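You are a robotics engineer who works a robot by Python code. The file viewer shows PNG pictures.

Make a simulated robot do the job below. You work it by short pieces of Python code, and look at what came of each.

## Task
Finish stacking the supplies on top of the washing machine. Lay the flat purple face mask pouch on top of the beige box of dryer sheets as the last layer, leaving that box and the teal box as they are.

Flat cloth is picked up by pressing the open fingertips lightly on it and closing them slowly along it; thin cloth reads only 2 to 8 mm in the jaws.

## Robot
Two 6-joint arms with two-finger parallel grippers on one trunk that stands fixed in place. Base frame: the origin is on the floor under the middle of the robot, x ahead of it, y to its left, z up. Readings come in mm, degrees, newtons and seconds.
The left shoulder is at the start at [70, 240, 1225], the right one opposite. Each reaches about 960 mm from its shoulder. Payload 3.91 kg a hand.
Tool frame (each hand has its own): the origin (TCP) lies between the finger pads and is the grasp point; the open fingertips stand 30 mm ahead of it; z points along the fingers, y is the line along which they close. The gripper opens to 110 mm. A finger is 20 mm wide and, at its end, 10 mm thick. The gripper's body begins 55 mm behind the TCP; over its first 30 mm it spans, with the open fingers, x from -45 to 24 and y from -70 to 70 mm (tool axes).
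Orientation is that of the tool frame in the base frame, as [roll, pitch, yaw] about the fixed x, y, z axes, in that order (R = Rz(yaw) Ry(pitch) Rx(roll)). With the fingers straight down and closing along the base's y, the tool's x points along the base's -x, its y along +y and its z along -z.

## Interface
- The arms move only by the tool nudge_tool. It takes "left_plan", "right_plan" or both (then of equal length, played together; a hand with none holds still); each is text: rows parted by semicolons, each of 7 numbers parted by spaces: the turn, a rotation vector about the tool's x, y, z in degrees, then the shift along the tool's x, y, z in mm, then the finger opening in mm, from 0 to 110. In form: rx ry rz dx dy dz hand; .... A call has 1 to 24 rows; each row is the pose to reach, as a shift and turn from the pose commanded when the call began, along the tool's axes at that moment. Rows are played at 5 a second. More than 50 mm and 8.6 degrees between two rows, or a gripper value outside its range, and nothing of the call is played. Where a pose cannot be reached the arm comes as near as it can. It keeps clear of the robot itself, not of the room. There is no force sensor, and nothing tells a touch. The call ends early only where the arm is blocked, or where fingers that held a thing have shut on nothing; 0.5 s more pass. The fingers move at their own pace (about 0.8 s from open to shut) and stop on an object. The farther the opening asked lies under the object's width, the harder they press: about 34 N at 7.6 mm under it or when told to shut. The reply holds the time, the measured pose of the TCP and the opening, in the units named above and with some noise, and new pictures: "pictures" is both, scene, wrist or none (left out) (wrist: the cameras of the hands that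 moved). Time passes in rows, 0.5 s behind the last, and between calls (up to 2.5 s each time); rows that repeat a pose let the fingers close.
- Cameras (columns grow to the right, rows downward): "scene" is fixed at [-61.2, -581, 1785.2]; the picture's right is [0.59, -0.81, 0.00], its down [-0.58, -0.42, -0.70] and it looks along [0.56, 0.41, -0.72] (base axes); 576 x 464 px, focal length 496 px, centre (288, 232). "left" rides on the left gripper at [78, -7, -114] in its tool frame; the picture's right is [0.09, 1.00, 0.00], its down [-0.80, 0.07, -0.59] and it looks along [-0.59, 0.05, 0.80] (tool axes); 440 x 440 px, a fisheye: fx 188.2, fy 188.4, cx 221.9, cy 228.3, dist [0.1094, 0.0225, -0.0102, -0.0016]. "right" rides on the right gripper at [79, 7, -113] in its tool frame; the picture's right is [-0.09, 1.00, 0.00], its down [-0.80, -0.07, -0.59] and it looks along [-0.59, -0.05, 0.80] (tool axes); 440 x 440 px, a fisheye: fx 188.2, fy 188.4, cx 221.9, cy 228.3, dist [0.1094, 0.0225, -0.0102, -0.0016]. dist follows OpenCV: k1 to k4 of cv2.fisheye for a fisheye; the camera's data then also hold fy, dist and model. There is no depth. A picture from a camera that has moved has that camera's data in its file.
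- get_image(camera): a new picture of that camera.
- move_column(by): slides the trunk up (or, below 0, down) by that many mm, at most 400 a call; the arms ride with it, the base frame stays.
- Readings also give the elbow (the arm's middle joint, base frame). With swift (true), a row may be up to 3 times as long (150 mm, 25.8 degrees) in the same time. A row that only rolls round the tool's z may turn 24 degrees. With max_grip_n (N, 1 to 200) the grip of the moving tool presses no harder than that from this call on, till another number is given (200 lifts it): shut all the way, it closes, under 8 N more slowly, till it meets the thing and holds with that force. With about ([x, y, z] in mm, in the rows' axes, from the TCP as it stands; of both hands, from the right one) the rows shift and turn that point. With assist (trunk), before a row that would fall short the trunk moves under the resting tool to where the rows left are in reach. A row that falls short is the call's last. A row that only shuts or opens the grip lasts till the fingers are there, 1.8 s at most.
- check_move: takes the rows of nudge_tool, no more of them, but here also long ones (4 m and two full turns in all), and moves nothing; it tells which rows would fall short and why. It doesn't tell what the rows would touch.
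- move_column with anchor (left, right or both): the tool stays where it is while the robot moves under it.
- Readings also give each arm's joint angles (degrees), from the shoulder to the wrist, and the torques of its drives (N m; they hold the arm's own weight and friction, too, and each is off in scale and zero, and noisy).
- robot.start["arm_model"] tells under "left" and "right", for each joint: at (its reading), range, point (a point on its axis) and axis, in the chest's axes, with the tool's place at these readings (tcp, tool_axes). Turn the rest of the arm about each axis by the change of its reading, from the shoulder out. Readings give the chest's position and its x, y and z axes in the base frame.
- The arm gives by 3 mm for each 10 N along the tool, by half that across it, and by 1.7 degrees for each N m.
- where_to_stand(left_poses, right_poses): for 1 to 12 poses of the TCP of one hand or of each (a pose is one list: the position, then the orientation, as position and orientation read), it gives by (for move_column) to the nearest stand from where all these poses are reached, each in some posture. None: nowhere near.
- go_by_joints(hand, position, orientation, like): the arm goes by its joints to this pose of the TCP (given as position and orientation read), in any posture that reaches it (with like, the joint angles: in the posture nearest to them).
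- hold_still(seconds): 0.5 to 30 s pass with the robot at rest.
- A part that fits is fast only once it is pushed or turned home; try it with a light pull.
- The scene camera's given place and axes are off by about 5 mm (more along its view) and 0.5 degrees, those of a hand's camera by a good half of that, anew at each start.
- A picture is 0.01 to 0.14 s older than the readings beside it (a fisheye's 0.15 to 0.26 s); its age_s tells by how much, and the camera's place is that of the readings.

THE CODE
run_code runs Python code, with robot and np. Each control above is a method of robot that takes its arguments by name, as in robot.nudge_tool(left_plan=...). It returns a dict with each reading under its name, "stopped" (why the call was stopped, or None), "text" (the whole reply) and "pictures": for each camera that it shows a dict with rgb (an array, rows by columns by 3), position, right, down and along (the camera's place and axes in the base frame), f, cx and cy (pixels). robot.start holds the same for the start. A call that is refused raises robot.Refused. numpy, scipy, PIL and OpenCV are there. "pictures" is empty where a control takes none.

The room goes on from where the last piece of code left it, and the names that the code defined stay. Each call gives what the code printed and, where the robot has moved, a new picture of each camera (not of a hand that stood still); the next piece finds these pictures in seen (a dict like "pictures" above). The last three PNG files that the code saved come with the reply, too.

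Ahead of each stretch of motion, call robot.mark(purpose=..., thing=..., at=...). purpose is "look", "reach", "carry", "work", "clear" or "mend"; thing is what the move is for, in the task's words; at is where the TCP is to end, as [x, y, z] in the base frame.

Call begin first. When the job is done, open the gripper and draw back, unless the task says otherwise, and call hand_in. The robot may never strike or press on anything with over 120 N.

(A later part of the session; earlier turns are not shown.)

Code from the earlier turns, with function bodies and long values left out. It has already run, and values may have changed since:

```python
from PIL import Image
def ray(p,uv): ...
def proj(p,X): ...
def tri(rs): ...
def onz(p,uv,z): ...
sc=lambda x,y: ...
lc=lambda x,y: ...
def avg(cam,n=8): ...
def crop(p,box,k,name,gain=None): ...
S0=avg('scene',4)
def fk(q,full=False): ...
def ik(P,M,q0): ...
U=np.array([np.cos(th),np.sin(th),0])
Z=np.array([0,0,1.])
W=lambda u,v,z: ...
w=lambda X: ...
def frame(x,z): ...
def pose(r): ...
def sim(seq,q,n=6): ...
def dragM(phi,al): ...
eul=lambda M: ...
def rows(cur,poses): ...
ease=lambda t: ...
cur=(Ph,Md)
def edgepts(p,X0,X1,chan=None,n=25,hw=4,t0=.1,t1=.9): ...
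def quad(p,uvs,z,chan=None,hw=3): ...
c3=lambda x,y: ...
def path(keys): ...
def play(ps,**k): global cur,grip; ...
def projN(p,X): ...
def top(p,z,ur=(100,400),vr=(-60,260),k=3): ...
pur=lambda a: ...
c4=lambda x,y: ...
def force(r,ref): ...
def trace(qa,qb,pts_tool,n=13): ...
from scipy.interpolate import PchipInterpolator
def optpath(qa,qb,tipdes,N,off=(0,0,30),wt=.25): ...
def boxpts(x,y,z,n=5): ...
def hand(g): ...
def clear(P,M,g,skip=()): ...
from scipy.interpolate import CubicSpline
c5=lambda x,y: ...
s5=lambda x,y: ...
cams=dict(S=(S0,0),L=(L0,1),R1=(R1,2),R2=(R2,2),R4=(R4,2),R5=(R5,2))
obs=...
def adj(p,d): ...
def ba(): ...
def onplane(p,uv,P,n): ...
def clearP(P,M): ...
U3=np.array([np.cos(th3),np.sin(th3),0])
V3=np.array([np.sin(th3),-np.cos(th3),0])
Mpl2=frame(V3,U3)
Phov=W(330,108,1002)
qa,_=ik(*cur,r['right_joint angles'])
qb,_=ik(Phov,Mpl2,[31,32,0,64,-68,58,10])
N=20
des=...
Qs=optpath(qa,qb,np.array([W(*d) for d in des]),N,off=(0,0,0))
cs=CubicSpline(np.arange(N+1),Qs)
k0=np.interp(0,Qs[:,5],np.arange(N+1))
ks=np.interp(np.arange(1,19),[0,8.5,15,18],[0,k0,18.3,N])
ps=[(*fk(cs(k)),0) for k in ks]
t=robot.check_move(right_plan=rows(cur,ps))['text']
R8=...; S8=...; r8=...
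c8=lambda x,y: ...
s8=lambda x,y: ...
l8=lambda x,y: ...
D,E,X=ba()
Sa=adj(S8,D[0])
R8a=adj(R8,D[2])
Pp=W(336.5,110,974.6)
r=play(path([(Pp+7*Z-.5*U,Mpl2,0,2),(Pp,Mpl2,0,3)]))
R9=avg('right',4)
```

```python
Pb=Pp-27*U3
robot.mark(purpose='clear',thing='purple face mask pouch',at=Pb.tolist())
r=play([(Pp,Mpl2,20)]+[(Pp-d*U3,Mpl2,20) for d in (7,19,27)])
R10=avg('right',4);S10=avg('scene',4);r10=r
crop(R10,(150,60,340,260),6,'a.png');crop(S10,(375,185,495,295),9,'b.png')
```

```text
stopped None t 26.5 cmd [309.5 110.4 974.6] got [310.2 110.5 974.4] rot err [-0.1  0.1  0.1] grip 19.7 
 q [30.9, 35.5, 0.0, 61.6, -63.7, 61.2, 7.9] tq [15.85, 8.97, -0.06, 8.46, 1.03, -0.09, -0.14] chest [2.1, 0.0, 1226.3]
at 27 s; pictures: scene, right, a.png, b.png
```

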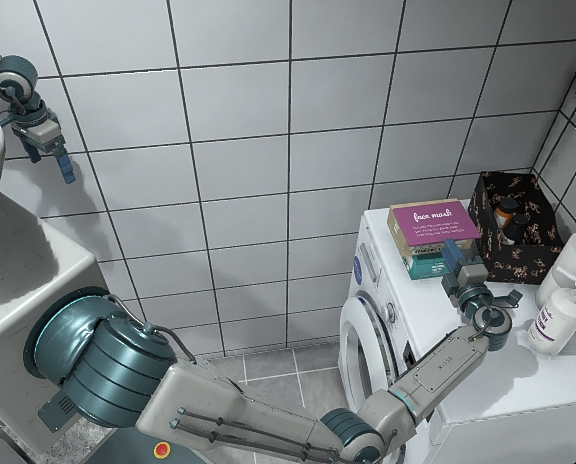

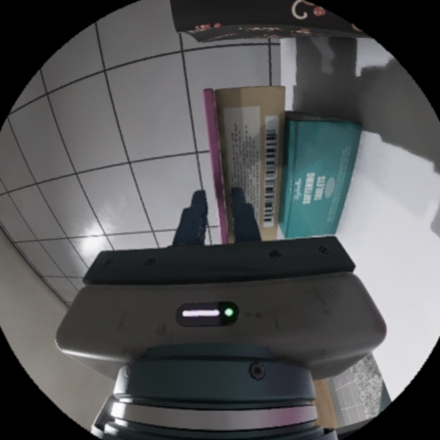

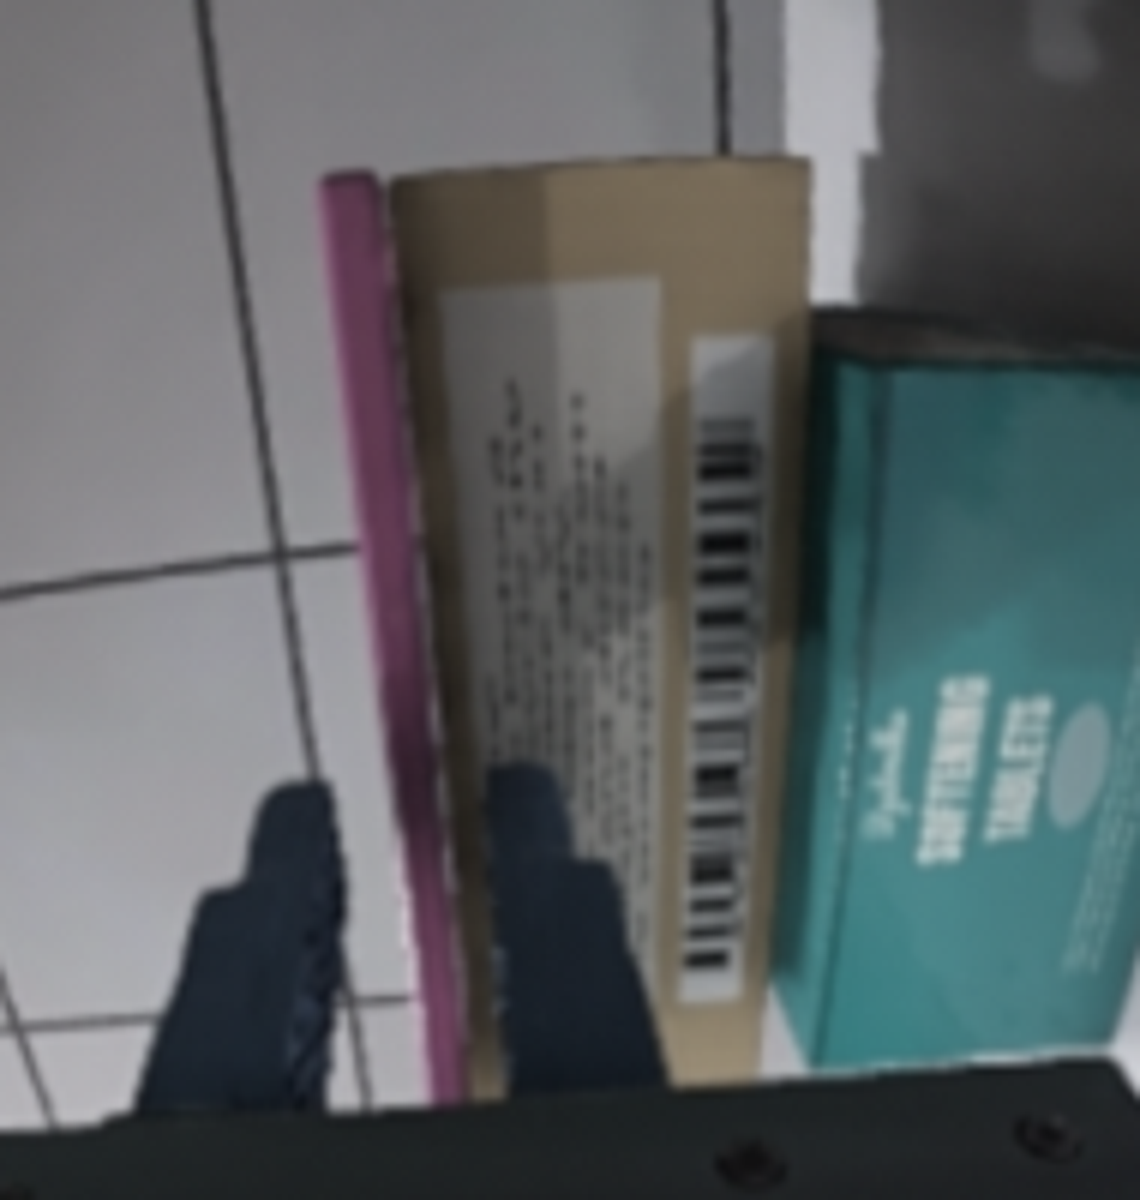

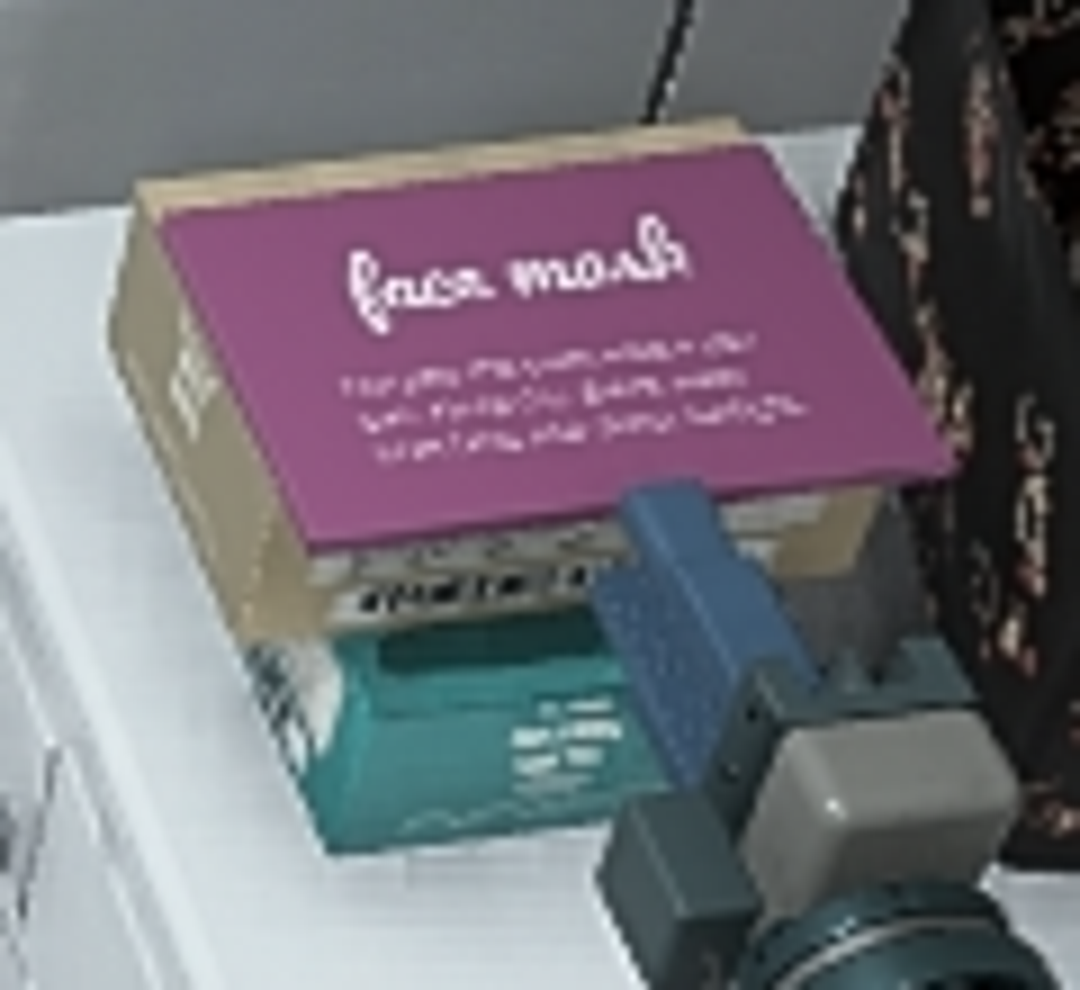

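```python
Pq=Pp+13.3*Z-0.5*V3
robot.mark(purpose='work',thing='purple face mask pouch',at=Pq.tolist())
r=play([(Pq-d*U3,Mpl2,20) for d in (27,21,14,7,2.5,0)])
R11=avg('right',4);S11=avg('scene',4);L11=avg('left',4)
crop(R11,(150,60,340,260),6,'a.png');crop(S11,(375,185,495,295),9,'b.png');crop(L11,(0,230,90,340),10,'c.png')
```

```text
stopped None t 28.1 cmd [336.5 109.5 987.9] got [337.  108.4 986.2] rot err [ 0.  -0.   0.2] grip 19.7 
 q [33.5, 33.2, 0.0, 61.5, -67.5, 60.6, 10.2] tq [16.89, 7.92, -0.2, 8.45, 0.76, -0.25, -0.13] chest [2.2, 0.1, 1226.3]
at 28 s; pictures: scene, right, a.png, b.png, c.png
```

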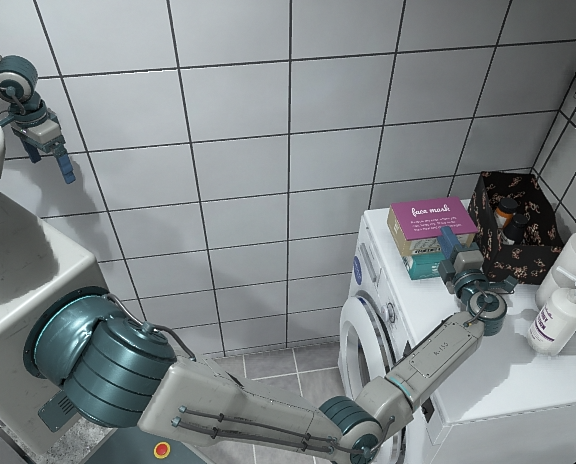

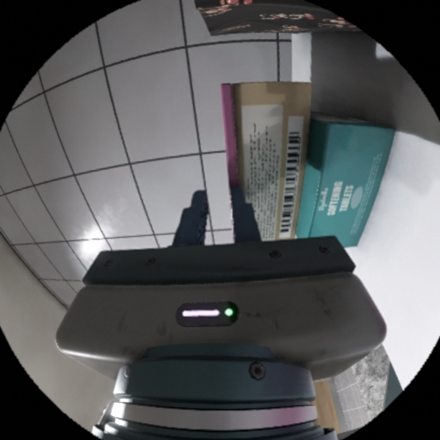

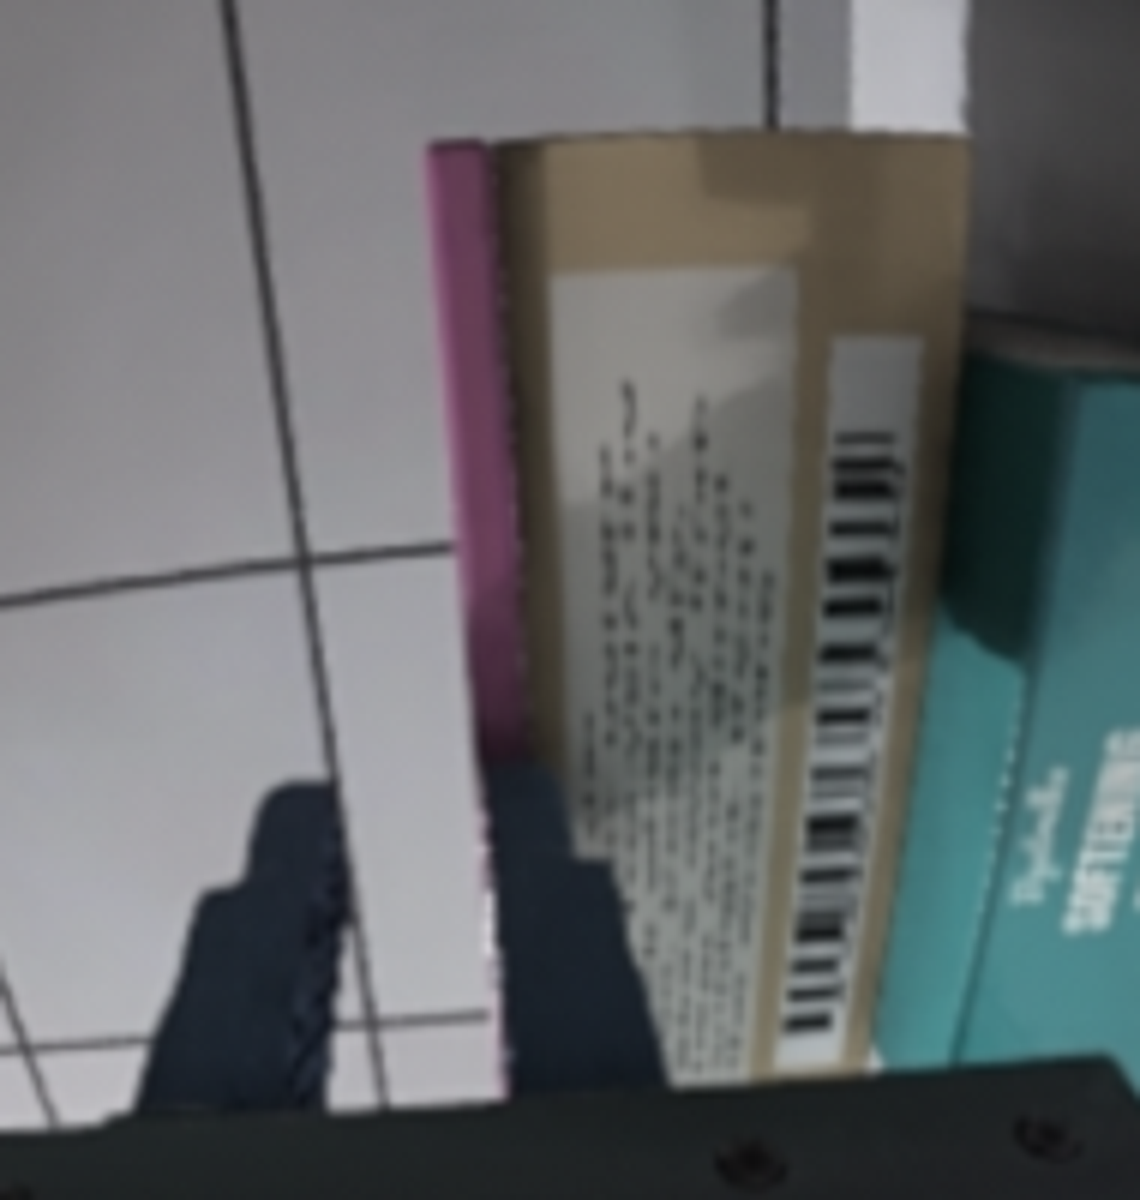

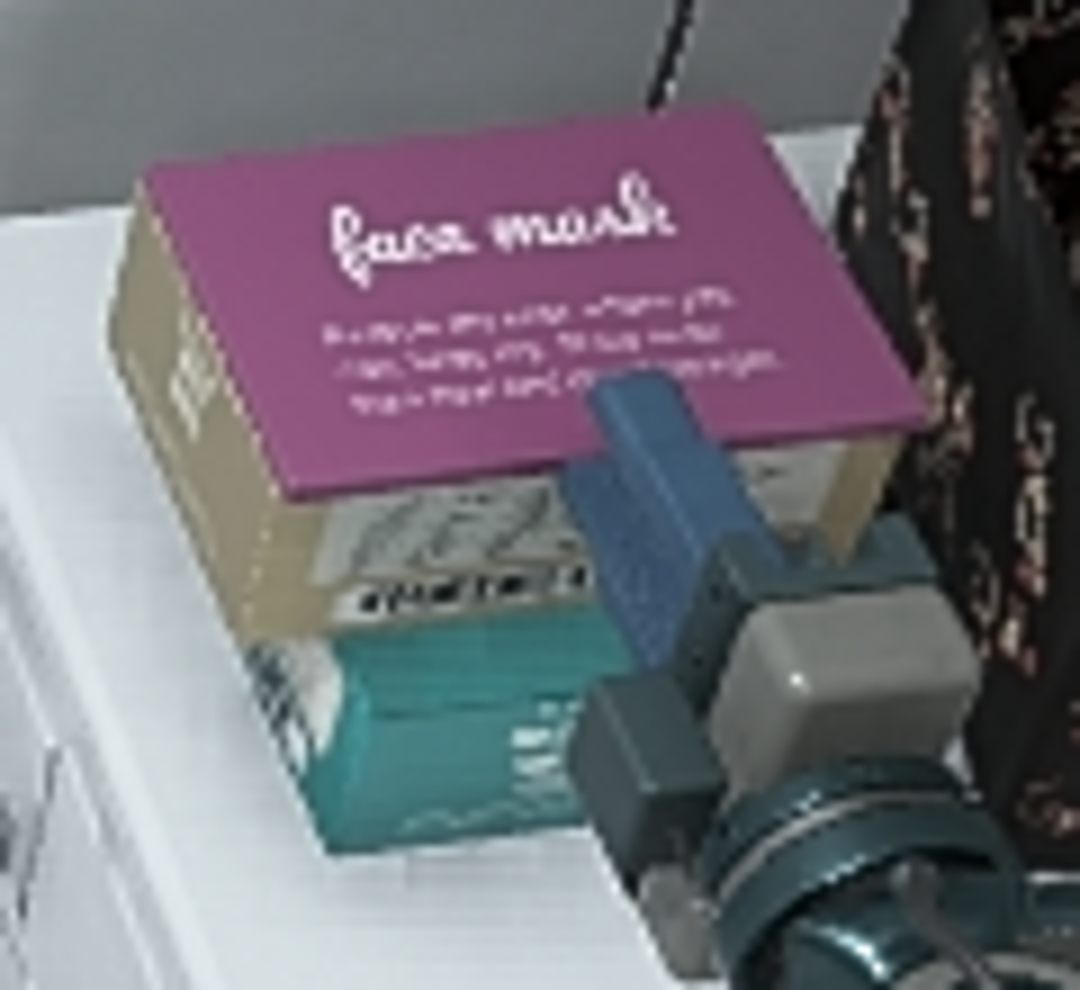

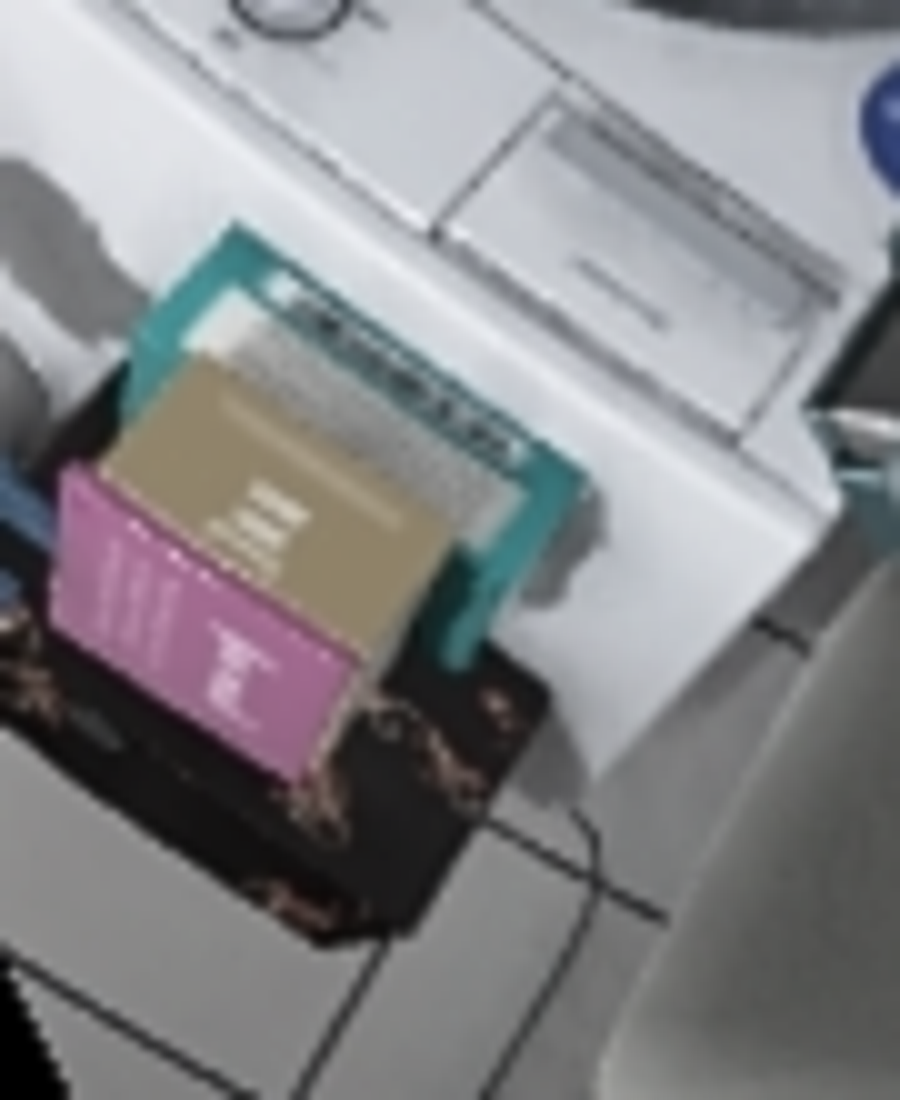

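```python
Pe=W(265,10,1075)
ps=path([(Pq-12*U3,Mpl2,20,1),(Pq-32*U3-18*V3+14*Z,Mpl2,40,1),(Pe,Mpl2,110,4)])
print([clear(*p) for p in ps])
t=robot.check_move(right_plan=rows(cur,ps))['text'];print(t)
if t.startswith('every'):
    robot.mark(purpose='clear',thing='purple face mask pouch',at=Pe.tolist())
    r=play(ps)
    S12=avg('scene',4)
    Image.fromarray(np.hstack([S0['rgb'][160:380,360:576],S12['rgb'][160:380,360:576]])).resize((432*3,220*3),Image.BICUBIC).save('a.png')
```

```text
[('beige', 15), ('lotion', 34), ('beige', 46), ('beige', 58), ('beige', 70), ('beige', 83)]
every row is in reach
stopped None t 29.8 cmd [ 265.   10. 1075.] got [ 266.2    9.6 1075. ] rot err [-0.2 -0.   0.2] grip 109.6 
 q [14.0, 50.8, 0.0, 95.7, -57.6, 43.5, 26.3] tq [10.96, 11.29, 0.23, 5.53, 0.74, -0.38, -0.17] chest [1.9, 0.0, 1226.3]
at 30 s; pictures: scene, right, a.png
```

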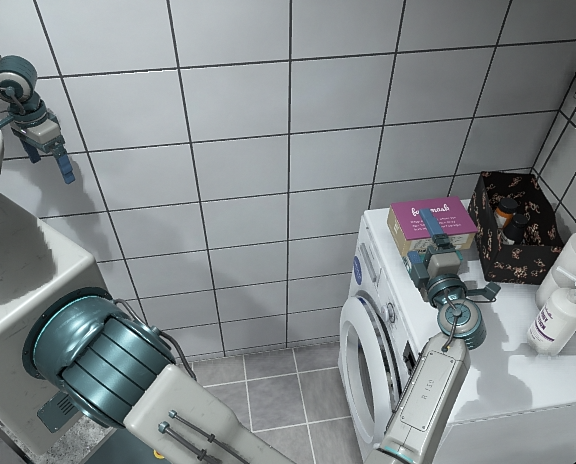

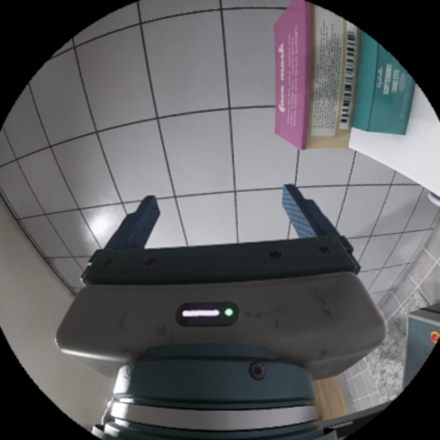

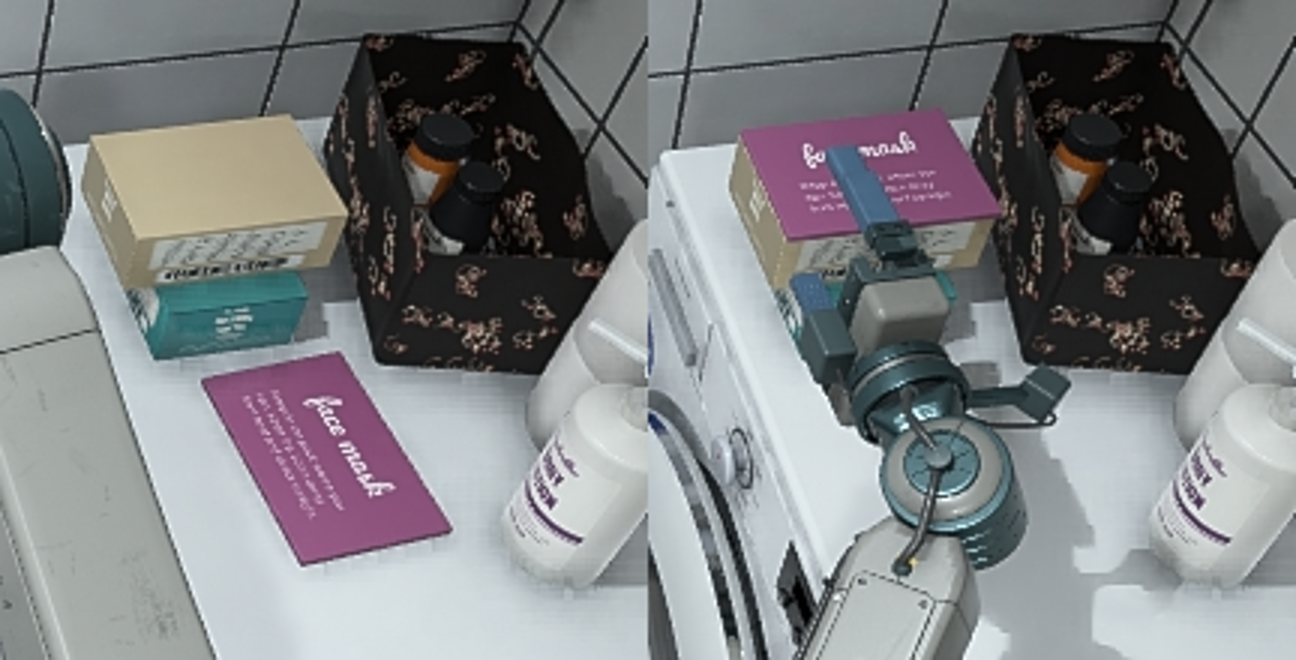

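Request:
hand_in()

```text
Handed in.
```

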